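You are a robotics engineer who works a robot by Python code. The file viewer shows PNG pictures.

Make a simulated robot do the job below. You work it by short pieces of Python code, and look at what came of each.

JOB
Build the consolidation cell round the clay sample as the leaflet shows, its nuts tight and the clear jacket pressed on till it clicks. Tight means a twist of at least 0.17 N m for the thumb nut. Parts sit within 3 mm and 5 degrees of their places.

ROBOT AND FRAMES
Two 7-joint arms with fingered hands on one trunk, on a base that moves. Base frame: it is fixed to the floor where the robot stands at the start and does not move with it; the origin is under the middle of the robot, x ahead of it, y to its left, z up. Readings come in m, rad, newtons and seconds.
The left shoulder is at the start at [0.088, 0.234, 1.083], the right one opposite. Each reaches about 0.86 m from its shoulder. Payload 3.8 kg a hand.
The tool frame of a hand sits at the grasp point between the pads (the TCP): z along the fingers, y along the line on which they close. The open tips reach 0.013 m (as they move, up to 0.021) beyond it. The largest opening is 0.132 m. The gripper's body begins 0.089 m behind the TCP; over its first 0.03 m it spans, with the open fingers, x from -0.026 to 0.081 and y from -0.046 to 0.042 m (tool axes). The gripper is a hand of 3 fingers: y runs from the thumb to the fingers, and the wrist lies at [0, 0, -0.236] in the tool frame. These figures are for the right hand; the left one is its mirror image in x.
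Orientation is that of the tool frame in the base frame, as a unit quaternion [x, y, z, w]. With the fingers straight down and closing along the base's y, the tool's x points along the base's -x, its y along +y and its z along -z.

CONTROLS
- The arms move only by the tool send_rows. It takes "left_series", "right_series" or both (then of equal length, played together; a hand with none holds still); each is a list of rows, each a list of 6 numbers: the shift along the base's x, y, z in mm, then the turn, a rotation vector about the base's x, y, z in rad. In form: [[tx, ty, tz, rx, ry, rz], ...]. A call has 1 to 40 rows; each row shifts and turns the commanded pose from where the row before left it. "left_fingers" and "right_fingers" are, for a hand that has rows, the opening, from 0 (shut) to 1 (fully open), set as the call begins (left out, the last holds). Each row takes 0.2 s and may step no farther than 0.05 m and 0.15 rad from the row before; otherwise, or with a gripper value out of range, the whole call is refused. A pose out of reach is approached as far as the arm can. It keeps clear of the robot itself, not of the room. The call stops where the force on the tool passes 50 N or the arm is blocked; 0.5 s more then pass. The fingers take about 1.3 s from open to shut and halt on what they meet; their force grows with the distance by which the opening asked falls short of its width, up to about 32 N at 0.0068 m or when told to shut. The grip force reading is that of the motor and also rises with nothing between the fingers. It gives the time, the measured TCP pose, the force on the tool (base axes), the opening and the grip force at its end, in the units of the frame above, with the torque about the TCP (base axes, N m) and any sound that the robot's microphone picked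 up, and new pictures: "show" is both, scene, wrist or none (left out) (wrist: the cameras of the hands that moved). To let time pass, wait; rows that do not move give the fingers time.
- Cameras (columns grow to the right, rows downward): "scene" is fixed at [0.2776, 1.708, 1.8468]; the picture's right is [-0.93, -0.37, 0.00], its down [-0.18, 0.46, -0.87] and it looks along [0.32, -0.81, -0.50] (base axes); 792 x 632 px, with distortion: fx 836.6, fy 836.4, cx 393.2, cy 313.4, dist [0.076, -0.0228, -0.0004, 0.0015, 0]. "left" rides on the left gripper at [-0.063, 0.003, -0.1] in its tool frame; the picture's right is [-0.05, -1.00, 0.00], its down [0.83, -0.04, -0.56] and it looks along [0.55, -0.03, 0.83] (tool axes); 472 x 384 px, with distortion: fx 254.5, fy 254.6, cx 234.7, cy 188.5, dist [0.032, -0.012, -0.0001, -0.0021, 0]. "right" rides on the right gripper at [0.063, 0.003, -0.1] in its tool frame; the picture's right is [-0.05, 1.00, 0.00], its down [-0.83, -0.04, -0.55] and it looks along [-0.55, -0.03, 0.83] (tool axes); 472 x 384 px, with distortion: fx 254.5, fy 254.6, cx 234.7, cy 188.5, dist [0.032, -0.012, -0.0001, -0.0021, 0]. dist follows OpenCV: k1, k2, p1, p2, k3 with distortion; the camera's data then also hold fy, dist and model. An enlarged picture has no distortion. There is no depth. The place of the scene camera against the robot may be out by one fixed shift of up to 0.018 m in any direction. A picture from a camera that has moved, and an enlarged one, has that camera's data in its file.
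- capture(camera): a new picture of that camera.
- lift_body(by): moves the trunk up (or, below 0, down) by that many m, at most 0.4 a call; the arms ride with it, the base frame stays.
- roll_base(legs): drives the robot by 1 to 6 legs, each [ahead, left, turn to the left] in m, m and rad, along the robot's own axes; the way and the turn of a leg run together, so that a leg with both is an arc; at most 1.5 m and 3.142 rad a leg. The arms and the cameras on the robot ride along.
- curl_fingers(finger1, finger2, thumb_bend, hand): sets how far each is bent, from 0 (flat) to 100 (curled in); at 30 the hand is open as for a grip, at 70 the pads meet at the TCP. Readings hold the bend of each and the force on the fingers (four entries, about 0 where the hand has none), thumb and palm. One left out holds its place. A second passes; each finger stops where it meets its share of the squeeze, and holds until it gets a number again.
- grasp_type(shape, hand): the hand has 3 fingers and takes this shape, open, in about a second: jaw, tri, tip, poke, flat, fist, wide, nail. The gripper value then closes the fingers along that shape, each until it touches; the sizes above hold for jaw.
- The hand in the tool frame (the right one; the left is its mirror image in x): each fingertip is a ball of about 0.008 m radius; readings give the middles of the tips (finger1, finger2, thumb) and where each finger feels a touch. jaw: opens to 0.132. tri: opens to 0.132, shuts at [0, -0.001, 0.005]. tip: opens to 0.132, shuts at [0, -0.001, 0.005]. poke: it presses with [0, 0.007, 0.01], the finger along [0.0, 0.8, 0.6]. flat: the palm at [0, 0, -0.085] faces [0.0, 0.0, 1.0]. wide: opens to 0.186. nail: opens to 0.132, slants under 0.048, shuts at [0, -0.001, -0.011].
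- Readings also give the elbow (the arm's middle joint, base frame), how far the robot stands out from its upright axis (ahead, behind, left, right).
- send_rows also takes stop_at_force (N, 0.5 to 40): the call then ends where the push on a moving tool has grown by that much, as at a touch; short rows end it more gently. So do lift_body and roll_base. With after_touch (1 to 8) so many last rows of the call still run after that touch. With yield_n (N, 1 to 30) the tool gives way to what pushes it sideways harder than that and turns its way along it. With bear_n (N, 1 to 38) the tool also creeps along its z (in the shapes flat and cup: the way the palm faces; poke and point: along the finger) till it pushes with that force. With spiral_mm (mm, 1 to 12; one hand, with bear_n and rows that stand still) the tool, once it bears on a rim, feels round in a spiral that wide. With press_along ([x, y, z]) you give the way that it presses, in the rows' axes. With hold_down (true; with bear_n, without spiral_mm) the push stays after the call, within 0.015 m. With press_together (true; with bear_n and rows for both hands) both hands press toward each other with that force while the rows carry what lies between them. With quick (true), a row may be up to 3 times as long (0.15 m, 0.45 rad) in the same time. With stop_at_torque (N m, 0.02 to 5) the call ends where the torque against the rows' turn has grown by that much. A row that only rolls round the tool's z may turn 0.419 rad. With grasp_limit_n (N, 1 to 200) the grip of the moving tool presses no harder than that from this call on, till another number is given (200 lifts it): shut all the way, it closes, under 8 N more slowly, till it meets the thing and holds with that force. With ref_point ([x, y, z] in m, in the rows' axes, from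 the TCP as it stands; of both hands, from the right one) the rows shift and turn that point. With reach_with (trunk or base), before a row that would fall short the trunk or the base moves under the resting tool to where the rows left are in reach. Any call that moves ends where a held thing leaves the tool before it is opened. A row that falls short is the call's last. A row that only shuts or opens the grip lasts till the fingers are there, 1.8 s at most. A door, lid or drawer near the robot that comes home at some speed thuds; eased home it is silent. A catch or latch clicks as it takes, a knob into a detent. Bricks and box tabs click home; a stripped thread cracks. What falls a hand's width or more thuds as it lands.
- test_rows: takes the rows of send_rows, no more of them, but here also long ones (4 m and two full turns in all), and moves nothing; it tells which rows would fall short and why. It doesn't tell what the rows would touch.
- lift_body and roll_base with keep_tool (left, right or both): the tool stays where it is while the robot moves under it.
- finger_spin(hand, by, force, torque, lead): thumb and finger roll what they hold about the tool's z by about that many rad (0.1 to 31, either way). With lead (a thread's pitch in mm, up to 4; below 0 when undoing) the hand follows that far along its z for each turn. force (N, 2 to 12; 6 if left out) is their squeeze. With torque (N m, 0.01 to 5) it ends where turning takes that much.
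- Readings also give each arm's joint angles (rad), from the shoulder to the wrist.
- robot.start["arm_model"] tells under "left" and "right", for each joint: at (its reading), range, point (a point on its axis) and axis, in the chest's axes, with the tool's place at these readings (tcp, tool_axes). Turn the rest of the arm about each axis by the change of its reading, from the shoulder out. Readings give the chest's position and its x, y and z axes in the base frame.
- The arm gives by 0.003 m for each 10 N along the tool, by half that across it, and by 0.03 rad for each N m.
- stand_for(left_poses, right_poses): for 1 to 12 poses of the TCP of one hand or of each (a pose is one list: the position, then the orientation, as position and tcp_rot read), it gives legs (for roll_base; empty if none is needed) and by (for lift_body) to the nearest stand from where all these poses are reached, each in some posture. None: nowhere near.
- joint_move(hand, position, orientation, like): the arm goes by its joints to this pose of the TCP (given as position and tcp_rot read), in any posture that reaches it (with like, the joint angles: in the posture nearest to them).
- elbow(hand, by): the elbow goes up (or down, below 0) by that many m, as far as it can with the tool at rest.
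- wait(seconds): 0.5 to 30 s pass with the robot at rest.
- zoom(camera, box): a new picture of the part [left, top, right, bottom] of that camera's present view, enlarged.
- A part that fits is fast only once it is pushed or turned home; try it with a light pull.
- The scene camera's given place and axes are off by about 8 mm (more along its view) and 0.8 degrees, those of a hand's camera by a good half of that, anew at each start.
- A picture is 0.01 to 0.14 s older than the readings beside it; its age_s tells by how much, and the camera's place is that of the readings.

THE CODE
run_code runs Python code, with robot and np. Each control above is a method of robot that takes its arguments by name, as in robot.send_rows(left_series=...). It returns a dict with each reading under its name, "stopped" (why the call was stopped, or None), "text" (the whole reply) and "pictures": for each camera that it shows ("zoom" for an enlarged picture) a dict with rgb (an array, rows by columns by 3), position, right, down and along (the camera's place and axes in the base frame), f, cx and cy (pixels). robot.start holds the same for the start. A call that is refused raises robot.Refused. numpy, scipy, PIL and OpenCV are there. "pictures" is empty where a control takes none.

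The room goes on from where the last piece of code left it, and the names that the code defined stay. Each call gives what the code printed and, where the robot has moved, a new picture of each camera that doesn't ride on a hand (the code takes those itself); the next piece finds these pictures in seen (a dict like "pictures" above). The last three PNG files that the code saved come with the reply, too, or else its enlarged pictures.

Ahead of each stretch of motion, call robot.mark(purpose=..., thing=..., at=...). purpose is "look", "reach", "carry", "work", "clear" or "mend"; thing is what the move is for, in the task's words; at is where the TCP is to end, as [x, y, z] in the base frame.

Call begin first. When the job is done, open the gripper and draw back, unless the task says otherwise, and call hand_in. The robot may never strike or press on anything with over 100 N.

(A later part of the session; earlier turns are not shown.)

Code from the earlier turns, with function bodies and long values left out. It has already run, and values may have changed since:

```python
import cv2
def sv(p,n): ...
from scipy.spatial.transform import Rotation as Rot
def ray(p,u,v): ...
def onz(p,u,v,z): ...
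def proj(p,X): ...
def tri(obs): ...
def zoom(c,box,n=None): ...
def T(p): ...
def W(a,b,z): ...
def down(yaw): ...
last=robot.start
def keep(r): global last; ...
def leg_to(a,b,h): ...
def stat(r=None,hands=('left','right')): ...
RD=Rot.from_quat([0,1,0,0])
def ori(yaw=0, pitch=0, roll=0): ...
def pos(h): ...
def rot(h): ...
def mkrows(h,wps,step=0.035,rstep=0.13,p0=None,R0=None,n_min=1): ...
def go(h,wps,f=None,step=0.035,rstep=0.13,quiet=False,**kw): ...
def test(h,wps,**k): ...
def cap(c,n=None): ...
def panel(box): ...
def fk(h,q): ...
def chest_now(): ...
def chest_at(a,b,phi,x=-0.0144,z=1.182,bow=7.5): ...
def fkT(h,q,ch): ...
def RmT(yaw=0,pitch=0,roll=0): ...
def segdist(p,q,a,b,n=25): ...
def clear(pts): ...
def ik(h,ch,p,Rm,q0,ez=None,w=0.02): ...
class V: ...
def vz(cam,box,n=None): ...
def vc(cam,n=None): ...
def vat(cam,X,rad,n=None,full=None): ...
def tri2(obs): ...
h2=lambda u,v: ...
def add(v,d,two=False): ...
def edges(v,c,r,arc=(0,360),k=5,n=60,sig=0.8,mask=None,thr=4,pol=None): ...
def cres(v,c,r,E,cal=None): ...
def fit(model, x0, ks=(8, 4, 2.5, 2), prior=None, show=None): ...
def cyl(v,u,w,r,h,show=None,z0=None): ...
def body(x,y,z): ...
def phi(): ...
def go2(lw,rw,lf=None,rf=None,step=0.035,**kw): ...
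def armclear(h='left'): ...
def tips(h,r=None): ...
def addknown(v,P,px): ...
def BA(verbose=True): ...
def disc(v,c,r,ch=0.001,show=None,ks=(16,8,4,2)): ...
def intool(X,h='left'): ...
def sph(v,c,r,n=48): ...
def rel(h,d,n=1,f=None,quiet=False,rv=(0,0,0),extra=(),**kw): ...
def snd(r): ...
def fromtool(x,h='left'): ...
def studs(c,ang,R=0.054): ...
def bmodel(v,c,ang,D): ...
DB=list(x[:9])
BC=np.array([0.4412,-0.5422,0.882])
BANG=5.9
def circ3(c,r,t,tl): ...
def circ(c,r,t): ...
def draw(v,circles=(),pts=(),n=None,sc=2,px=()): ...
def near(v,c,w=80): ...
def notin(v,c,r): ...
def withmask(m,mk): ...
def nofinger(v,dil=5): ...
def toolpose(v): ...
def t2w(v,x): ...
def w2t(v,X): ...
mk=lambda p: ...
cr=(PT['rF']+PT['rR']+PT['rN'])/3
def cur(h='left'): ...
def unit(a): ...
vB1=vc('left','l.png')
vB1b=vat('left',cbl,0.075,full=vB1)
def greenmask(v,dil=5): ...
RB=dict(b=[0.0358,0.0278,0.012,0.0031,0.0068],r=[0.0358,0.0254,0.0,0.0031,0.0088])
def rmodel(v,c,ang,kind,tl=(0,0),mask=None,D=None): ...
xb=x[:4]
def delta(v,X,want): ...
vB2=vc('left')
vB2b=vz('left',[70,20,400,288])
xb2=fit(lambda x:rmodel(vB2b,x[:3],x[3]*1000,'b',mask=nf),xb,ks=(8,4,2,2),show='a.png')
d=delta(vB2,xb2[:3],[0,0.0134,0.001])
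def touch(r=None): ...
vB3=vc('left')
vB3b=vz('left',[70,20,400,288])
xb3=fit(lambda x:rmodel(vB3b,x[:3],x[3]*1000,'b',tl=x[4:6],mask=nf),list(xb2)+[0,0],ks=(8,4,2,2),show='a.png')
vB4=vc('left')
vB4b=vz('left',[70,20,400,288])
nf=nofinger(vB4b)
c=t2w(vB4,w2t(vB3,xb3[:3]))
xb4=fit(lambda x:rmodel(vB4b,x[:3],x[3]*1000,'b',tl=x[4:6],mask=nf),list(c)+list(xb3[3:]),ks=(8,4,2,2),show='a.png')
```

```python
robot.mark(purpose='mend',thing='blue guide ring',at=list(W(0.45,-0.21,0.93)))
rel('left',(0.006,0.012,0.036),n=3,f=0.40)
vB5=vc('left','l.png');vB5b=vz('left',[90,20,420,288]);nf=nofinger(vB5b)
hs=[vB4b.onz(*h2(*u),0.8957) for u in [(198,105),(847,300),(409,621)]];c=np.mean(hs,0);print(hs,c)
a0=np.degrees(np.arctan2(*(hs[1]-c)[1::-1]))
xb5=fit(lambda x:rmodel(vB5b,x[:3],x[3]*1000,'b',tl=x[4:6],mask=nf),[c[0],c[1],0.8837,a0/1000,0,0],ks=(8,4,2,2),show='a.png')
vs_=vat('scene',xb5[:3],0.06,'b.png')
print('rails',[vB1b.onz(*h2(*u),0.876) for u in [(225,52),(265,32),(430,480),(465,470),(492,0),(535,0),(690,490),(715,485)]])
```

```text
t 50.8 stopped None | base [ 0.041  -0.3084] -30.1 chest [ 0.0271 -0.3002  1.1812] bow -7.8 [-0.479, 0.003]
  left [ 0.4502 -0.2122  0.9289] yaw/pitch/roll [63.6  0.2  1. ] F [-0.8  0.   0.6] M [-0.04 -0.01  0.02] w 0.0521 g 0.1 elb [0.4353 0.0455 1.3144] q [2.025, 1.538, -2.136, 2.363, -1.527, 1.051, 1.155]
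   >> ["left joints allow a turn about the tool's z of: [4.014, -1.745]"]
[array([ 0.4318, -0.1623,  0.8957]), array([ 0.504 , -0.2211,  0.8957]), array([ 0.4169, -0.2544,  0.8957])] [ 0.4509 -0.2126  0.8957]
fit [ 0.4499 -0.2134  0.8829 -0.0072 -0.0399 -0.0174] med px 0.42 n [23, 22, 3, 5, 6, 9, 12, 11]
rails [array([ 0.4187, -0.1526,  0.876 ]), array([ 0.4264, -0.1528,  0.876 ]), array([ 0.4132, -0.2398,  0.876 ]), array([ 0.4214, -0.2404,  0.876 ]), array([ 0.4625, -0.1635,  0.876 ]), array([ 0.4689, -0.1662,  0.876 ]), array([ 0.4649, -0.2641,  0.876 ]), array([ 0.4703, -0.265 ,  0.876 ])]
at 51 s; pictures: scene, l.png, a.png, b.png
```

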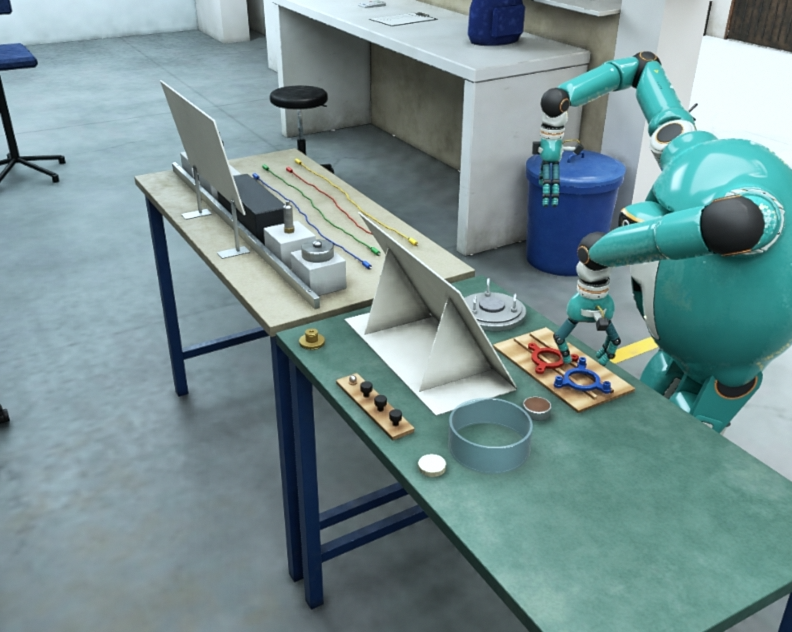

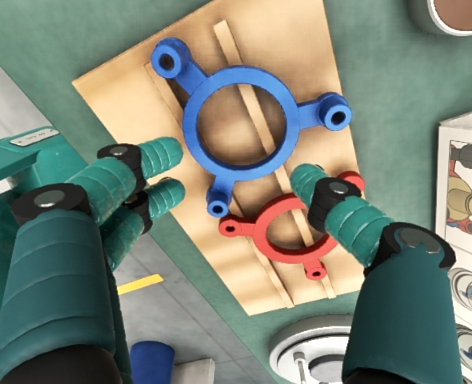

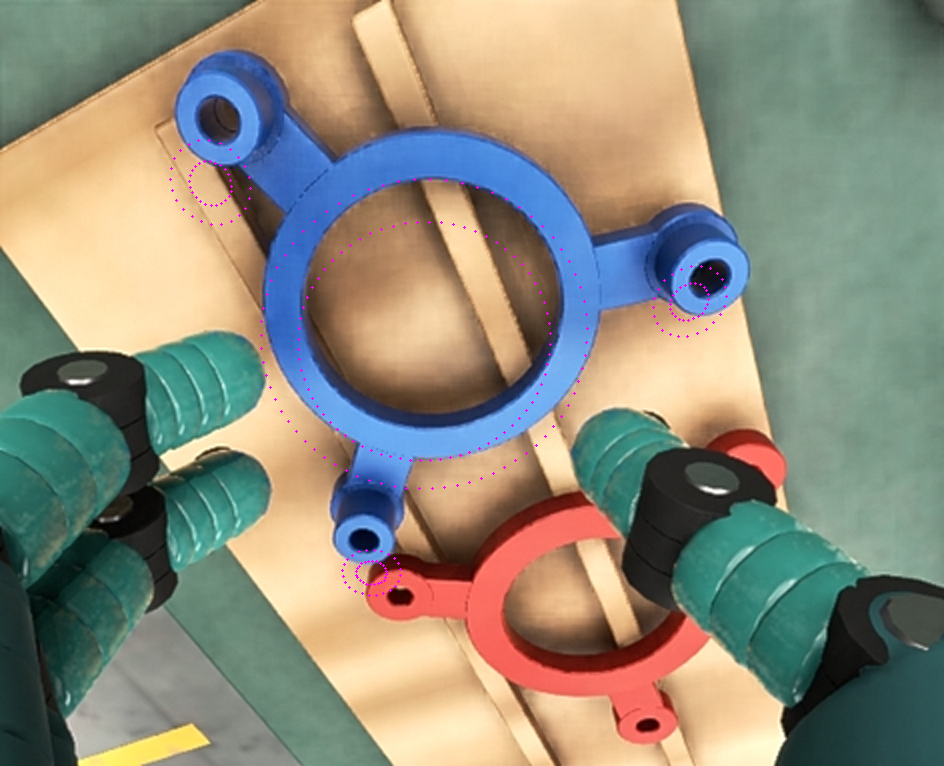

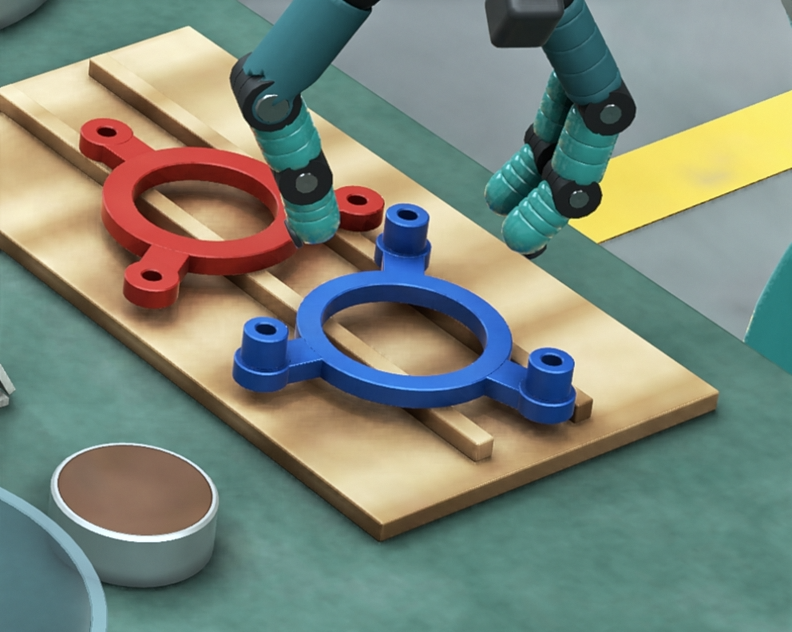

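```python
hs=[vB5b.onz(*h2(*u),0.8957) for u in [(219,116),(710,274),(363,539)]];c=np.mean(hs,0);print(hs,c)
a0=np.degrees(np.arctan2(*(hs[1]-c)[1::-1]))
xb5=fit(lambda x:rmodel(vB5b,x[:3],x[3]*1000,'b',tl=x[4:6],mask=nf),[c[0],c[1],0.8837,a0/1000,0,0],ks=(8,4,2,2),show='a.png')
rl=[vB5b.onz(*h2(*u),0.876) for u in [(155,127),(352,20),(385,5),(545,480),(570,470),(490,700),(515,690),(662,765),(690,760)]];print(np.array(rl))
def gripopts(c,ang,rails=(0.422,0.4685)):
    for i in range(3):
        for sg in (1,-1):
            tdir=ang+120*i+sg*23;u=unit(tdir);w=unit(tdir+90);c=np.array(c)
            P=[c+0.044*u,c-0.0423*u+0.012*w,c-0.0423*u-0.012*w];Po=[P[0]+0.008*u,P[1]-0.008*u,P[2]-0.008*u]
            print('yaw %.0f'%((tdir+90+180)%360-180),'sg',sg,[p[:2].round(3) for p in P],'rail clr',[round(min(abs(q[0]-r)-0.003 for q in (p,po,(p+po)/2) for r in rails),4) for p,po in zip(P,Po)])
gripopts(xb5[:3],xb5[3]*1000);print();gripopts(cr,30.1)
```

```text
[array([ 0.4369, -0.1547,  0.8957]), array([ 0.5082, -0.2149,  0.8957]), array([ 0.4198, -0.2471,  0.8957])] [ 0.455  -0.2055  0.8957]
fit [ 0.4548 -0.2059  0.8839 -0.0103 -0.0036  0.0039] med px 0.28 n [71, 78, 23, 23, 24, 23, 24, 22]
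[[ 0.4186 -0.1516  0.876 ]
 [ 0.4621 -0.1511  0.876 ]
 [ 0.4686 -0.1514  0.876 ]
 [ 0.4635 -0.2612  0.876 ]
 [ 0.4703 -0.2607  0.876 ]
 [ 0.421  -0.3359  0.876 ]
 [ 0.43   -0.3344  0.876 ]
 [ 0.4642 -0.3901  0.876 ]
 [ 0.4737 -0.3909  0.876 ]]
yaw 103 sg 1 [array([ 0.498, -0.196]), array([ 0.411, -0.204]), array([ 0.416, -0.227])] rail clr [np.float64(0.0262), np.float64(0.0081), np.float64(0.0028)]
yaw 57 sg -1 [array([ 0.492, -0.23 ]), array([ 0.426, -0.173]), array([ 0.413, -0.193])] rail clr [np.float64(0.0201), np.float64(-0.0024), np.float64(0.0062)]
yaw -137 sg 1 [array([ 0.425, -0.174]), array([ 0.475, -0.245]), array([ 0.492, -0.229])] rail clr [np.float64(-0.0028), np.float64(0.0032), np.float64(0.0208)]
yaw 177 sg -1 [array([ 0.457, -0.162]), array([ 0.44 , -0.248]), array([ 0.464, -0.249])] rail clr [np.float64(0.0078), np.float64(0.0149), np.float64(0.0011)]
yaw -17 sg 1 [array([ 0.442, -0.248]), array([ 0.479, -0.169]), array([ 0.456, -0.162])] rail clr [np.float64(0.0144), np.float64(0.0073), np.float64(0.0073)]
yaw -63 sg -1 [array([ 0.415, -0.226]), array([ 0.498, -0.198]), array([ 0.487, -0.176])] rail clr [np.float64(0.0035), np.float64(0.0265), np.float64(0.0157)]

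yaw 143 sg 1 [array([ 0.489, -0.266]), array([ 0.428, -0.328]), array([ 0.447, -0.342])] rail clr [np.float64(0.0175), np.float64(-0.0022), np.float64(0.017)]
yaw 97 sg -1 [array([ 0.506, -0.295]), array([ 0.419, -0.294]), array([ 0.422, -0.318])] rail clr [np.float64(0.0348), np.float64(-0.0001), np.float64(-0.0029)]
yaw -97 sg 1 [array([ 0.419, -0.296]), array([ 0.503, -0.318]), array([ 0.506, -0.294])] rail clr [np.float64(0.0001), np.float64(0.0317), np.float64(0.0345)]
yaw -143 sg -1 [array([ 0.436, -0.266]), array([ 0.479, -0.342]), array([ 0.498, -0.327])] rail clr [np.float64(0.0062), np.float64(0.007), np.float64(0.0262)]
yaw 23 sg 1 [array([ 0.48 , -0.341]), array([ 0.457, -0.257]), array([ 0.435, -0.267])] rail clr [np.float64(0.0084), np.float64(0.0085), np.float64(0.0068)]
yaw -23 sg -1 [array([ 0.445, -0.341]), array([ 0.49 , -0.267]), array([ 0.468, -0.257])] rail clr [np.float64(0.0174), np.float64(0.0186), np.float64(-0.0025)]
at 51 s; pictures: a.png
```

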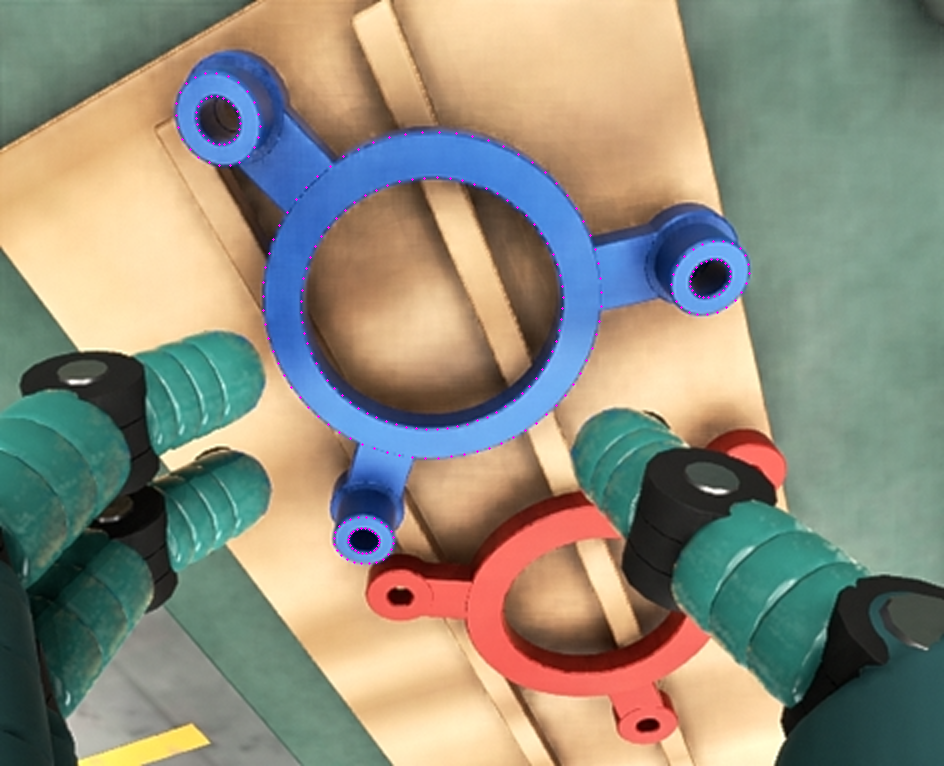

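```python
def moveto(v,X,want,yaw,dz=0,pitch=0,roll=1):
    # table-frame shift and turn that put the point X at `want` in the tool frame
    p,R=toolpose(v);R2=RmT(yaw,pitch,roll)
    return np.array(X)-R2@np.array(want)-p+[0,0,dz],Rot.from_matrix(R2@R.T).as_rotvec()
yaw=xb5[3]*1000+23+90
d,rv=moveto(vB5,xb5[:3],[-0.001,-0.0047,0.0012],yaw,dz=0.026);print(d,rv)
robot.mark(purpose='mend',thing='blue guide ring',at=list(W(xb5[0],xb5[1],0.885)))
rel('left',d,n=6,rv=rv,f=0.65)
vB6=vc('left');vB6b=vz('left',[70,20,400,288]);nf=nofinger(vB6b)
xb6=fit(lambda x:rmodel(vB6b,x[:3],x[3]*1000,'b',mask=nf),xb5[:4],ks=(8,4,2,2),show='a.png')
print(w2t(vB6,xb6[:3]),[w2t(vB6,list(s)+[xb6[2]]) for s in studs(xb6,xb6[3]*1000)]);touch()
```

```text
[-0.0002  0.0043 -0.018 ] [0.0027 0.0003 0.6844]
t 52.4 stopped None | base [ 0.041  -0.3084] -30.1 chest [ 0.0292 -0.3027  1.1792] bow -8.3 [-0.479, 0.003]
  left [ 0.4493 -0.2092  0.9102] yaw/pitch/roll [103.    0.2   1. ] F [0.3 0.3 0.1] M [ 0.02 -0.02 -0.01] w 0.0852 g 0.0 elb [0.4397 0.0437 1.3071] q [2.005, 1.538, -2.176, 2.368, -1.587, 0.998, 1.857]
   >> ["left joints allow a turn about the tool's z of: [4.712, -1.047]"]
fit [ 0.4561 -0.2068  0.8832 -0.0103] med px 0.34 n [72, 78, 9, 9, 23, 21, 24, 21]
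[-0.001  -0.006   0.0265] [array([ 0.0203, -0.0556,  0.0257]), array([-0.0546,  0.0005,  0.0265]), array([0.0314, 0.0372, 0.0274])]
[0.1, 0.0, 0.0, 0.1, 0.1, 0.0] [[-0.0127, 0.0513, 0.0053], [0.0121, 0.0511, 0.0061], [-0.0001, -0.0521, 0.0033]] []
at 52 s; pictures: scene, a.png
```

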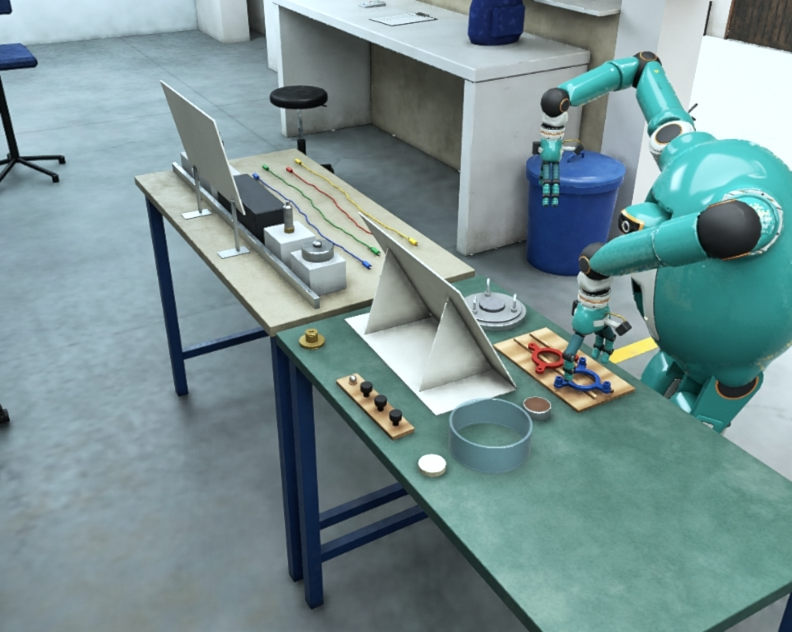

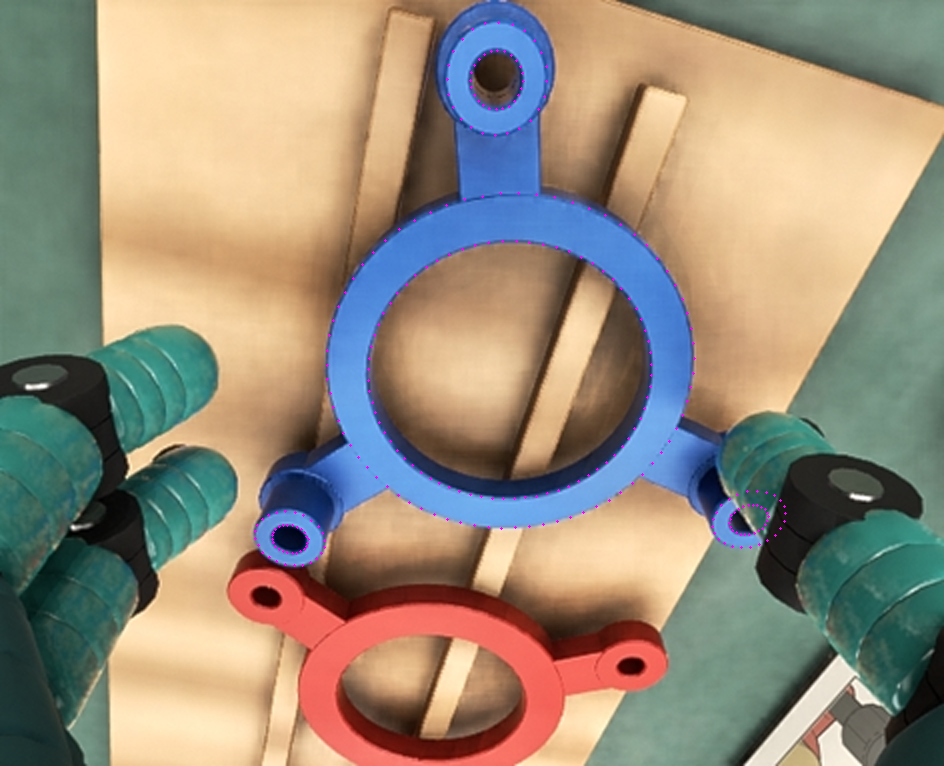

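```python
d=delta(vB6,xb6[:3],[-0.001,-0.0047,0.0012]);print(d)
r=rel('left',d,n=6,stop_at_force=3)
vB7=vc('left');vB7b=vz('left',[70,20,400,288]);nf=nofinger(vB7b)
xb7=fit(lambda x:rmodel(vB7b,x[:3],x[3]*1000,'b',mask=nf),xb6[:4],ks=(8,4,2,2),show='a.png')
print(w2t(vB7,xb7[:3]));touch()
```

```text
[ 0.0008  0.0001 -0.0254]
t 54.1 stopped None | base [ 0.041  -0.3084] -30.1 chest [ 0.0286 -0.3006  1.1822] bow -7.8 [-0.479, 0.003]
  left [ 0.4497 -0.2094  0.8841] yaw/pitch/roll [103.    0.1   0.9] F [ 0.2 -0.4 -0.7] M [ 0.    0.01 -0.03] w 0.0852 g 0.2 elb [0.4524 0.0346 1.2914] q [1.88, 1.491, -2.138, 2.34, -1.665, 0.956, 1.892]
   >> ["left joints allow a turn about the tool's z of: [4.887, -1.047]"]
fit [ 0.4558 -0.2069  0.8847 -0.0102] med px 0.34 n [68, 70, 14, 13, 12, 16, 24, 20]
[-0.001  -0.0047  0.0005]
[0.0, 0.0, 0.0, 0.0, 0.0, 0.1] [[-0.0127, 0.0513, 0.0053], [0.0121, 0.0511, 0.0061], [-0.0001, -0.0521, 0.0033]] []
at 54 s; pictures: scene, a.png
```

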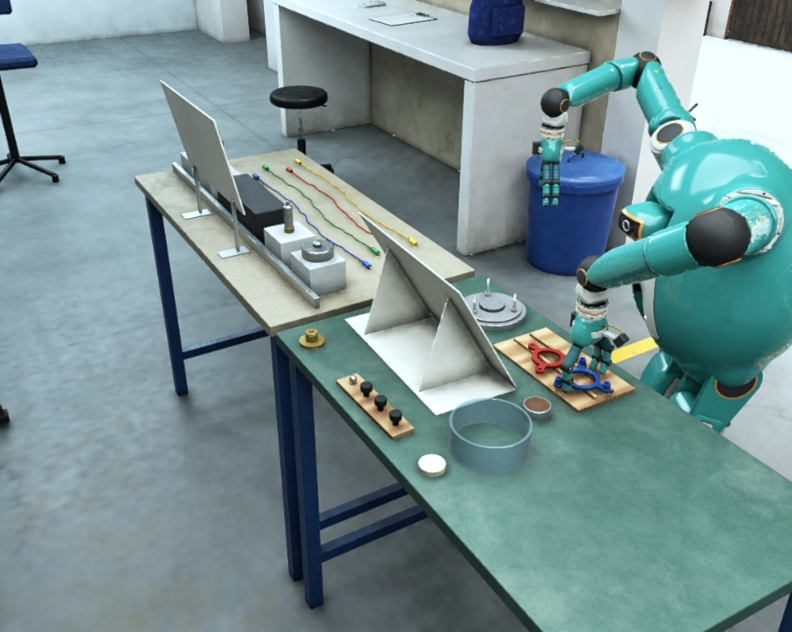

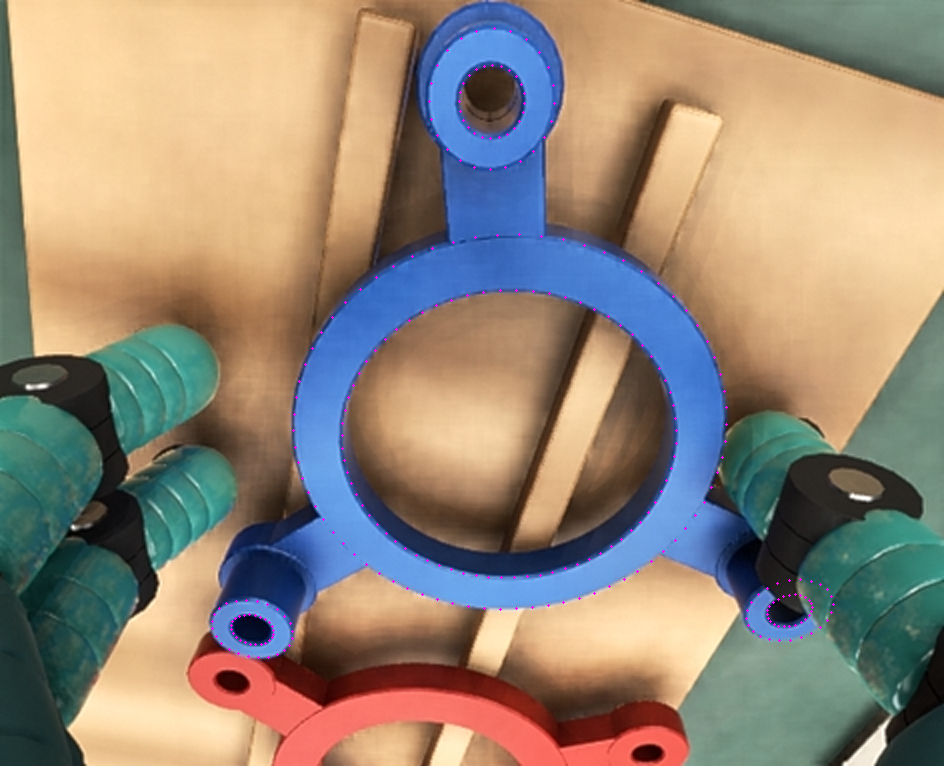

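```python
r=rel('left',(0,0,0),n=2,f=0,grasp_limit_n=10);touch()
vB8=vc('left');vB8b=vz('left',[70,20,400,288]);nf=nofinger(vB8b)
xb8=fit(lambda x:rmodel(vB8b,x[:3],x[3]*1000,'b',tl=x[4:6],mask=nf),list(t2w(vB8,[-0.001,-0.002,0.0005]))+[xb7[3],0,0],ks=(12,8,4,2,2),show='a.png')
print(w2t(vB8,xb8[:3]))
```

```text
t 55.8 stopped None | base [ 0.041  -0.3084] -30.1 chest [ 0.0286 -0.3008  1.1822] bow -7.9 [-0.479, 0.003]
  left [ 0.4494 -0.2096  0.8844] yaw/pitch/roll [102.9   0.1   1. ] F [-0.6  0.4  1.1] M [-0.04  0.   -0.01] w 0.0648 g 9.7 elb [0.4506 0.0376 1.2927] q [1.881, 1.494, -2.138, 2.342, -1.665, 0.956, 1.89]
   >> ["left joints allow a turn about the tool's z of: [4.887, -1.047]"]
[5.0, 4.0, 0.1, 0.1, 8.2, 0.1] [[-0.012, 0.0391, 0.0048], [0.0122, 0.0386, 0.0046], [0.0001, -0.0443, 0.004]] ['left_touch: [[-0.01, 0.0331, 0.005], [0.012, 0.033, 0.006], [-0.0005, -0.0367, 0.0046]]']
fit [ 0.4513 -0.2085  0.8852 -0.01   -0.0028  0.0076] med px 0.37 n [46, 80, 12, 10, 14, 14, 23, 18]
[-0.0006 -0.0003  0.0004]
at 56 s; pictures: scene, a.png
```

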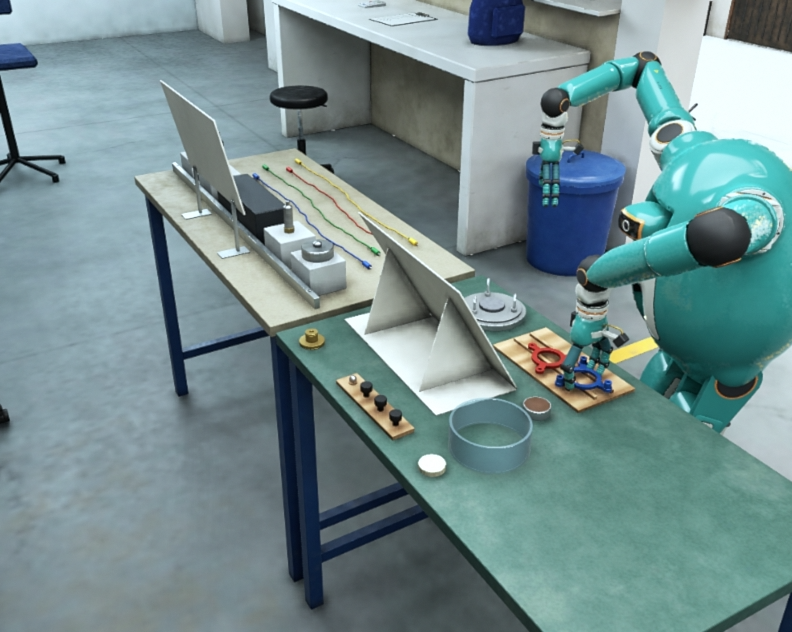

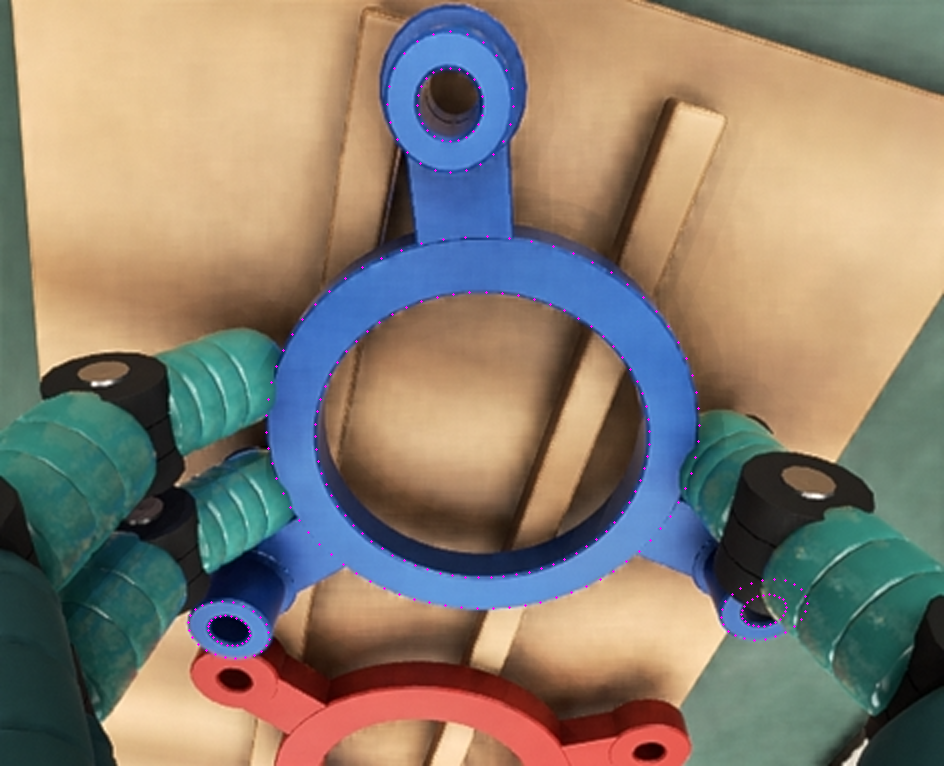

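```python
inh=w2t(vB8,xb8[:3])
def yawof(v):
    p,R=toolpose(v);return Rot.from_matrix(R@RD.as_matrix().T).as_euler('ZYX',degrees=True)
yawB=yawof(vB8)[0]+(BANG-xb8[3]*1000);print(yawB)
p0=pos('left');tp=np.array([BC[0],BC[1],0.953])-RmT(yawB,0,1)@inh
lw=[(p0+[0,0,0.024],None,0.006),(p0+[0,-0.04,0.07],None,0.025),((tp[0],tp[1]+0.02,0.968),ori(yawB,0,1),0.03),(tp,None,0.015)]
robot.mark(purpose='carry',thing='blue guide ring',at=list(W(BC[0],BC[1],0.899)))
go('left',lw);touch()
def both(kind,inh,ang,tl=(0,0),box=[70,10,400,278],show='a.png',bmask=None,ks=(6,4,2,2)):
    v=vz('left',box);nf=nofinger(v)
    xr=fit(lambda x:rmodel(v,x[:3],x[3]*1000,kind,tl=x[4:6],mask=nf),list(t2w(v,inh))+[ang/1000]+list(tl),ks=ks)
    im=v.rgb.astype(int);col=((im.max(-1)-im.min(-1))>45).astype(np.uint8);col=cv2.dilate(col,np.ones((9,9),np.uint8))
    mk=lambda p: nf(p) and col[int(p[1]),int(p[0])]==0
    xs=fit(lambda x:withmask(bmodel2(v,x[:3],x[3]*1000),mk),list(BC)+[BANG/1000],ks=(10,6,4,2,2))
    draw(v,[list(c)+[r] for vv,c,r,kw in rmodel(v,xr[:3],xr[3]*1000,kind,tl=xr[4:6])+bmodel2(v,xs[:3],xs[3]*1000)],n=show,sc=3)
    print('in hand',w2t(v,xr[:3]),'offset',xs[:3]-xr[:3],'dang %.2f'%((xs[3]-xr[3])*1000),'tilt',np.degrees(xr[4:6]))
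    return v,xr,xs
def bmodel2(v,c,ang): return bmodel(v,c,ang,DB)[1:]
v,xr,xs=both('b',inh,BANG)
```

```text
118.77086070343046
t 60.1 stopped None | base [ 0.041  -0.3084] -30.1 chest [ 0.0287 -0.302   1.1805] bow -8.0 [-0.479, 0.003]
  left [ 0.4419 -0.5422  0.9554] yaw/pitch/roll [119.   -0.3   0.9] F [-0.4 -0.  -0.2] M [-0.01  0.02  0.02] w 0.064 g 9.7 elb [ 0.4591 -0.2623  1.298 ] q [1.998, 0.559, -1.806, 1.484, -1.141, 1.161, 2.208]
[5.5, 4.2, 0.1, 0.0, 9.7, 0.0] [[-0.012, 0.0391, 0.0048], [0.0124, 0.0383, 0.0051], [0.0001, -0.0443, 0.004]] ['left_touch: [[-0.01, 0.033, 0.0054], [0.0108, 0.0333, 0.0049], [0.0002, -0.037, 0.0045]]']
fit [ 0.4417 -0.542   0.9546  0.0062  0.0014  0.0098] med px 0.33 n [47, 78, 7, 11, 21, 17, 22, 17]
fit [ 0.441  -0.5447  0.8813  0.0083] med px 0.15 n [59, 40, 0, 0, 4, 3, 3, 0]
in hand [-0.0005 -0.0007  0.0005] offset [-0.0007 -0.0026 -0.0733] dang 2.14 tilt [0.0811 0.56  ]
at 60 s; pictures: scene, a.png
```

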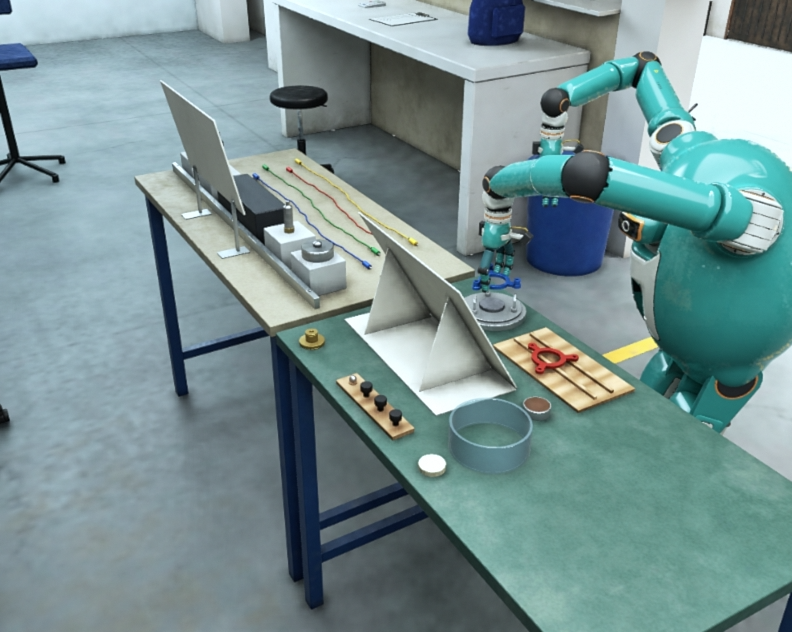

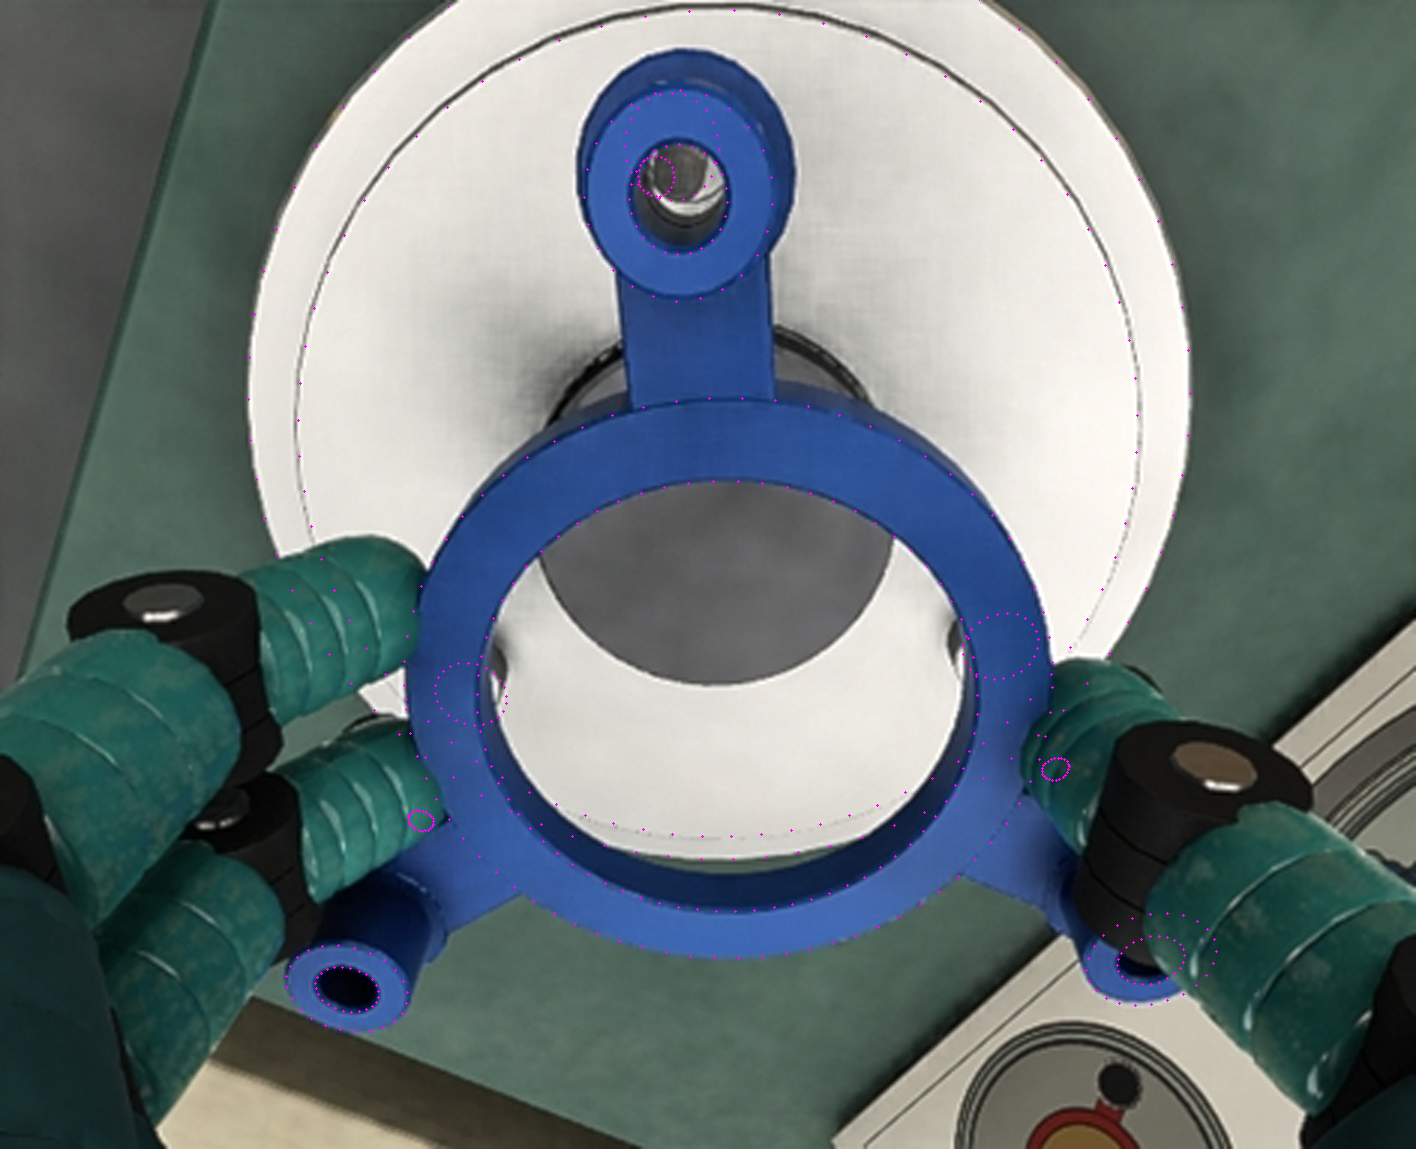

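```python
def both(kind,inh,ang,tl=(0,0),box=[70,0,400,268],show='a.png',ks=(6,4,2,2),extra=None):
    v=vz('left',box);nf=nofinger(v)
    xr=fit(lambda x:rmodel(v,x[:3],x[3]*1000,kind,tl=x[4:6],mask=nf),list(t2w(v,inh))+[ang/1000]+list(tl),ks=ks)
    im=v.rgb.astype(int);col=(((im.max(-1)-im.min(-1))>45)).astype(np.uint8);col=cv2.dilate(col,np.ones((9,9),np.uint8))
    mk=lambda p: nf(p) and col[int(p[1]),int(p[0])]==0
    xs=fit(lambda x:withmask(bmodel(v,x[:3],BANG,DB)[1:3],mk),list(BC),ks=(10,6,4,2,2))
    draw(v,[list(c)+[r] for vv,c,r,kw in rmodel(v,xr[:3],xr[3]*1000,kind,tl=xr[4:6])+bmodel2(v,xs[:3],BANG)],n=show,sc=3)
    print('in hand',w2t(v,xr[:3]),'offset',xs[:3]-xr[:3],'dang %.2f'%(BANG-xr[3]*1000),'tilt',np.degrees(xr[4:6]))
    return v,xr,xs
v,xr,xs=both('b',inh,BANG)
o=xs[:3]-xr[:3]
rel('left',(o[0],o[1]+0.0003,-0.016),n=3,rv=(0,0,np.radians(-0.25)))
v,xr,xs=both('b',w2t(v,xr[:3]),BANG)
s=studs(xs,BANG)[1];vh=vat('left',list(s)+[xr[2]],0.01)
def holeview(vh,xr,xs,kind,i=1,n='b.png'):
    hb=RB[kind][2];h=studs(xr,xr[3]*1000)[i];s=studs(xs,BANG)[i];z=xr[2]+(h[0]-xr[0])*xr[4]+(h[1]-xr[1])*xr[5]
    draw(vh,[list(h)+[z+hb,RB[kind][3]],list(h)+[z-0.008,0.003],list(s)+[xs[2]+DB[8],DB[7]]],n=n)
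holeview(vh,xr,xs,'b')
vs_=vat('scene',(BC[0],BC[1],0.92),0.05,'c.png')
```

```text
fit [ 0.4417 -0.5421  0.9545  0.0062  0.0008  0.0082] med px 0.37 n [46, 78, 8, 10, 18, 17, 21, 16]
fit [ 0.4409 -0.5447  0.8813] med px 0.14 n [56, 44]
in hand [-0.0004 -0.0006  0.0006] offset [-0.0008 -0.0026 -0.0732] dang -0.26 tilt [0.044  0.4681]
t 61.0 stopped None | base [ 0.041  -0.3084] -30.1 chest [ 0.0289 -0.3019  1.1805] bow -8.0 [-0.479, 0.003]
  left [ 0.4408 -0.5432  0.9388] yaw/pitch/roll [118.7  -0.4   1.1] F [ 0.4  0.7 -1.1] M [ 0.01 -0.02  0.02] w 0.064 g 10.2 elb [ 0.4576 -0.2658  1.2862] q [1.974, 0.538, -1.817, 1.47, -1.159, 1.141, 2.203]
   >> ["left joints allow a turn about the tool's z of: [5.236, -1.396]"]
fit [ 0.4428 -0.544   0.9385  0.0057  0.0007  0.0101] med px 0.38 n [44, 76, 9, 10, 17, 16, 22, 17]
fit [ 0.4423 -0.5445  0.8812] med px 0.14 n [44, 35]
in hand [-0.0005 -0.0006  0.0005] offset [-0.0005 -0.0005 -0.0572] dang 0.23 tilt [0.0404 0.5781]
at 61 s; pictures: scene, a.png, b.png, c.png
```

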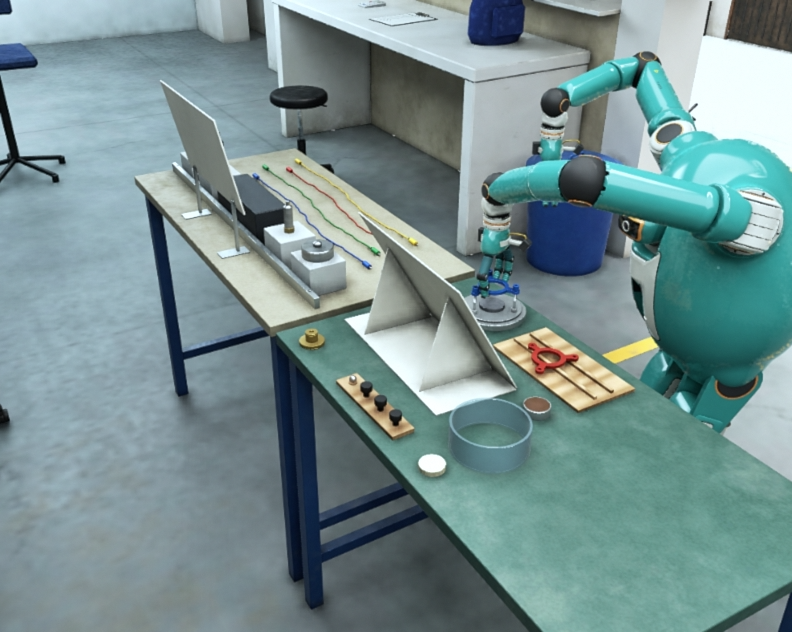

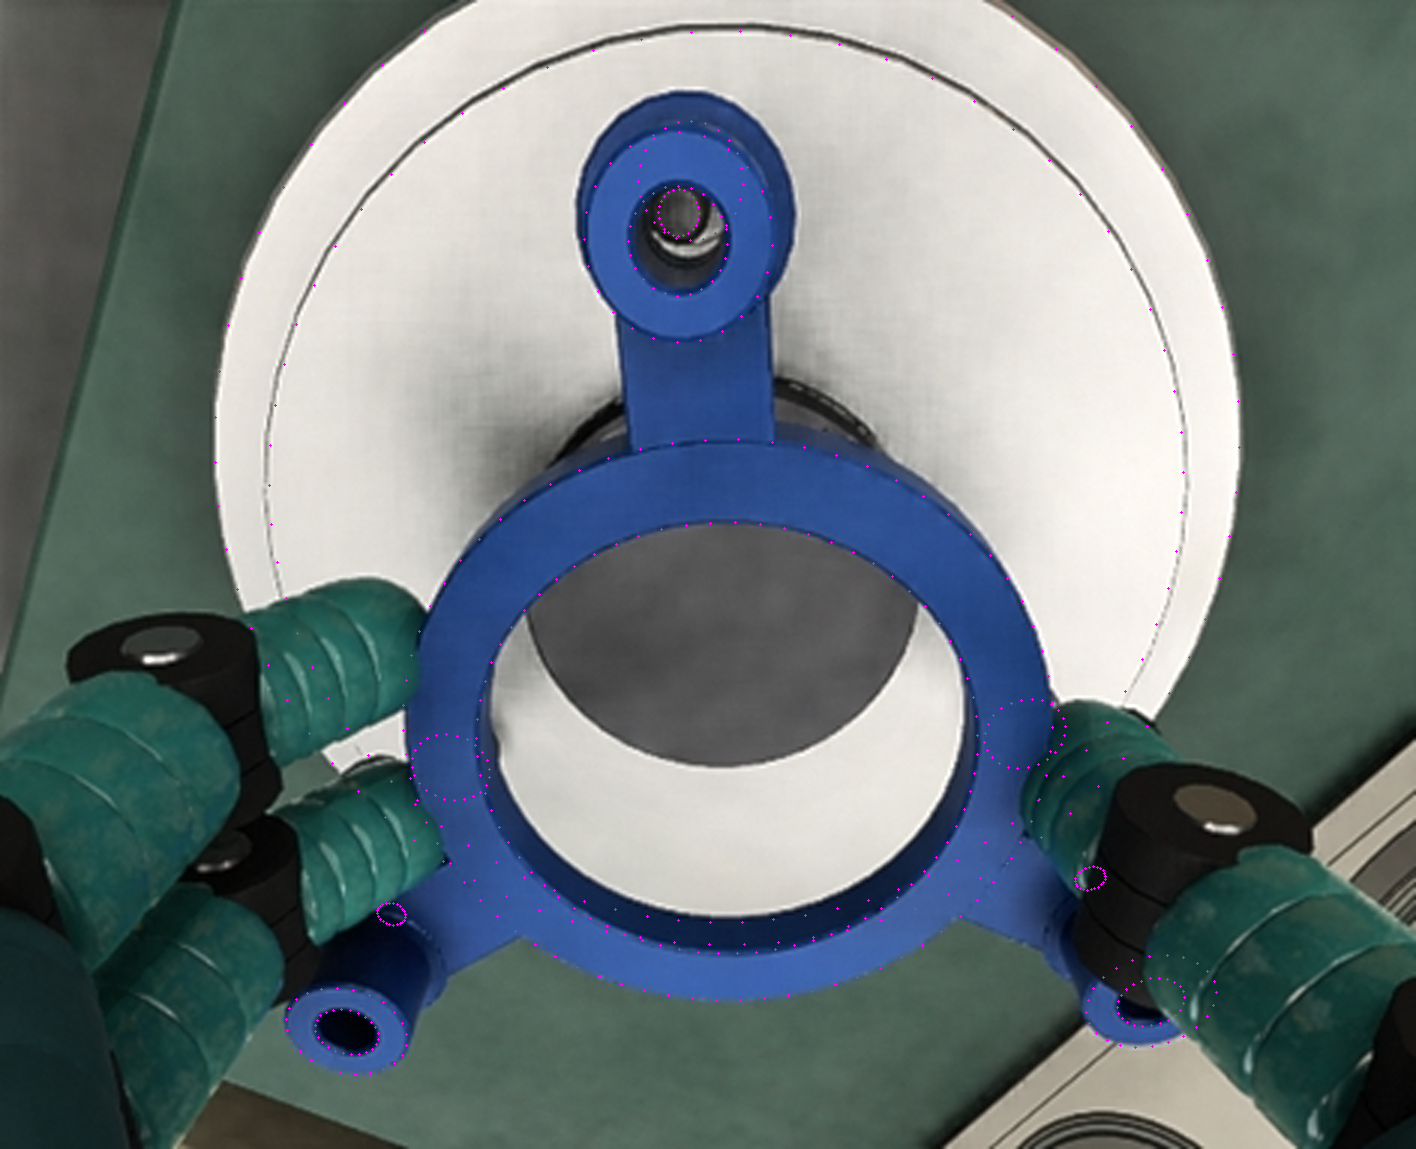

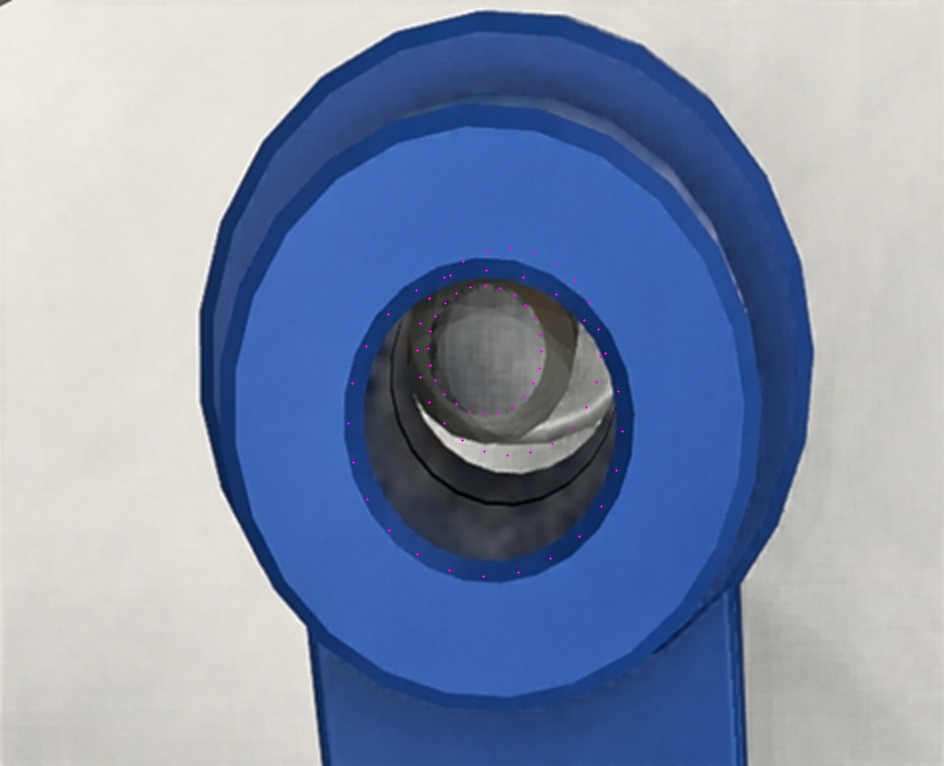

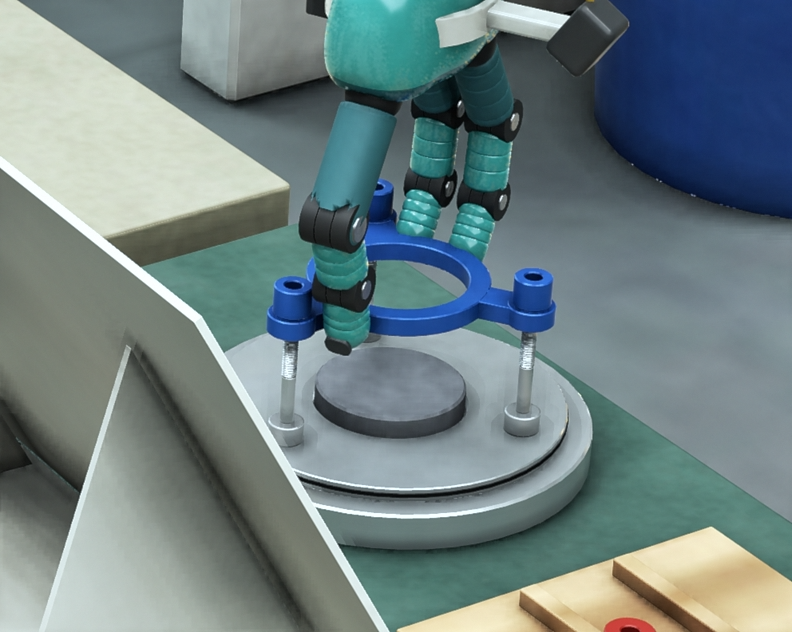

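```python
o=xs[:3]-xr[:3]
rel('left',(o[0],o[1],-0.001),n=1,rv=(-0.003,0,np.radians(0.2)),quiet=True)
r=rel('left',(0,0,-0.044),n=11,stop_at_force=3);touch()
v,xr,xs=both('b',w2t(v,xr[:3]),BANG)
vs_=vat('scene',(BC[0],BC[1],0.90),0.05,'c.png')
```

```text
t 64.4 stopped stopped in row 11 (left hand): the force on the tool changed by as much as was asked; the commanded pose now lies on the row's line, as far along as the tool got | base [ 0.041  -0.3084] -30.1 chest [ 0.0288 -0.3018  1.1805] bow -8.0 [-0.478, 0.004]
  left [ 0.4399 -0.5446  0.8995] yaw/pitch/roll [118.7  -0.4   1.1] F [ 0.4 -0.3 -0.3] M [-0.01 -0.01  0.  ] w 0.064 g 10.2 elb [ 0.4597 -0.275   1.2631] q [1.915, 0.497, -1.848, 1.45, -1.206, 1.082, 2.218]
   >> ["left joints allow a turn about the tool's z of: [5.236, -1.396]", "stopped in row 11 (left hand): the force on the tool changed by as much as was asked; the commanded pose now lies on the row's line, as far along as the tool got"]
[5.5, 4.7, 0.0, 0.0, 10.2, 0.0] [[-0.0118, 0.0374, 0.0045], [0.0124, 0.0383, 0.0051], [-0.0005, -0.044, 0.0041]] ['left_touch: [[-0.01, 0.0327, 0.0052], [0.0099, 0.0325, 0.0049], [0.0001, -0.0364, 0.0038]]']
fit [ 0.4399 -0.5443  0.8977  0.0059  0.0009  0.0032] med px 0.34 n [42, 80, 4, 6, 14, 16, 14, 17]
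fit [ 0.4404 -0.5441  0.8806] med px 0.28 n [41, 48]
in hand [-0.0007 -0.0009  0.0001] offset [ 0.0005  0.0002 -0.0171] dang -0.00 tilt [0.0493 0.1834]
at 64 s; pictures: scene, a.png, c.png
```

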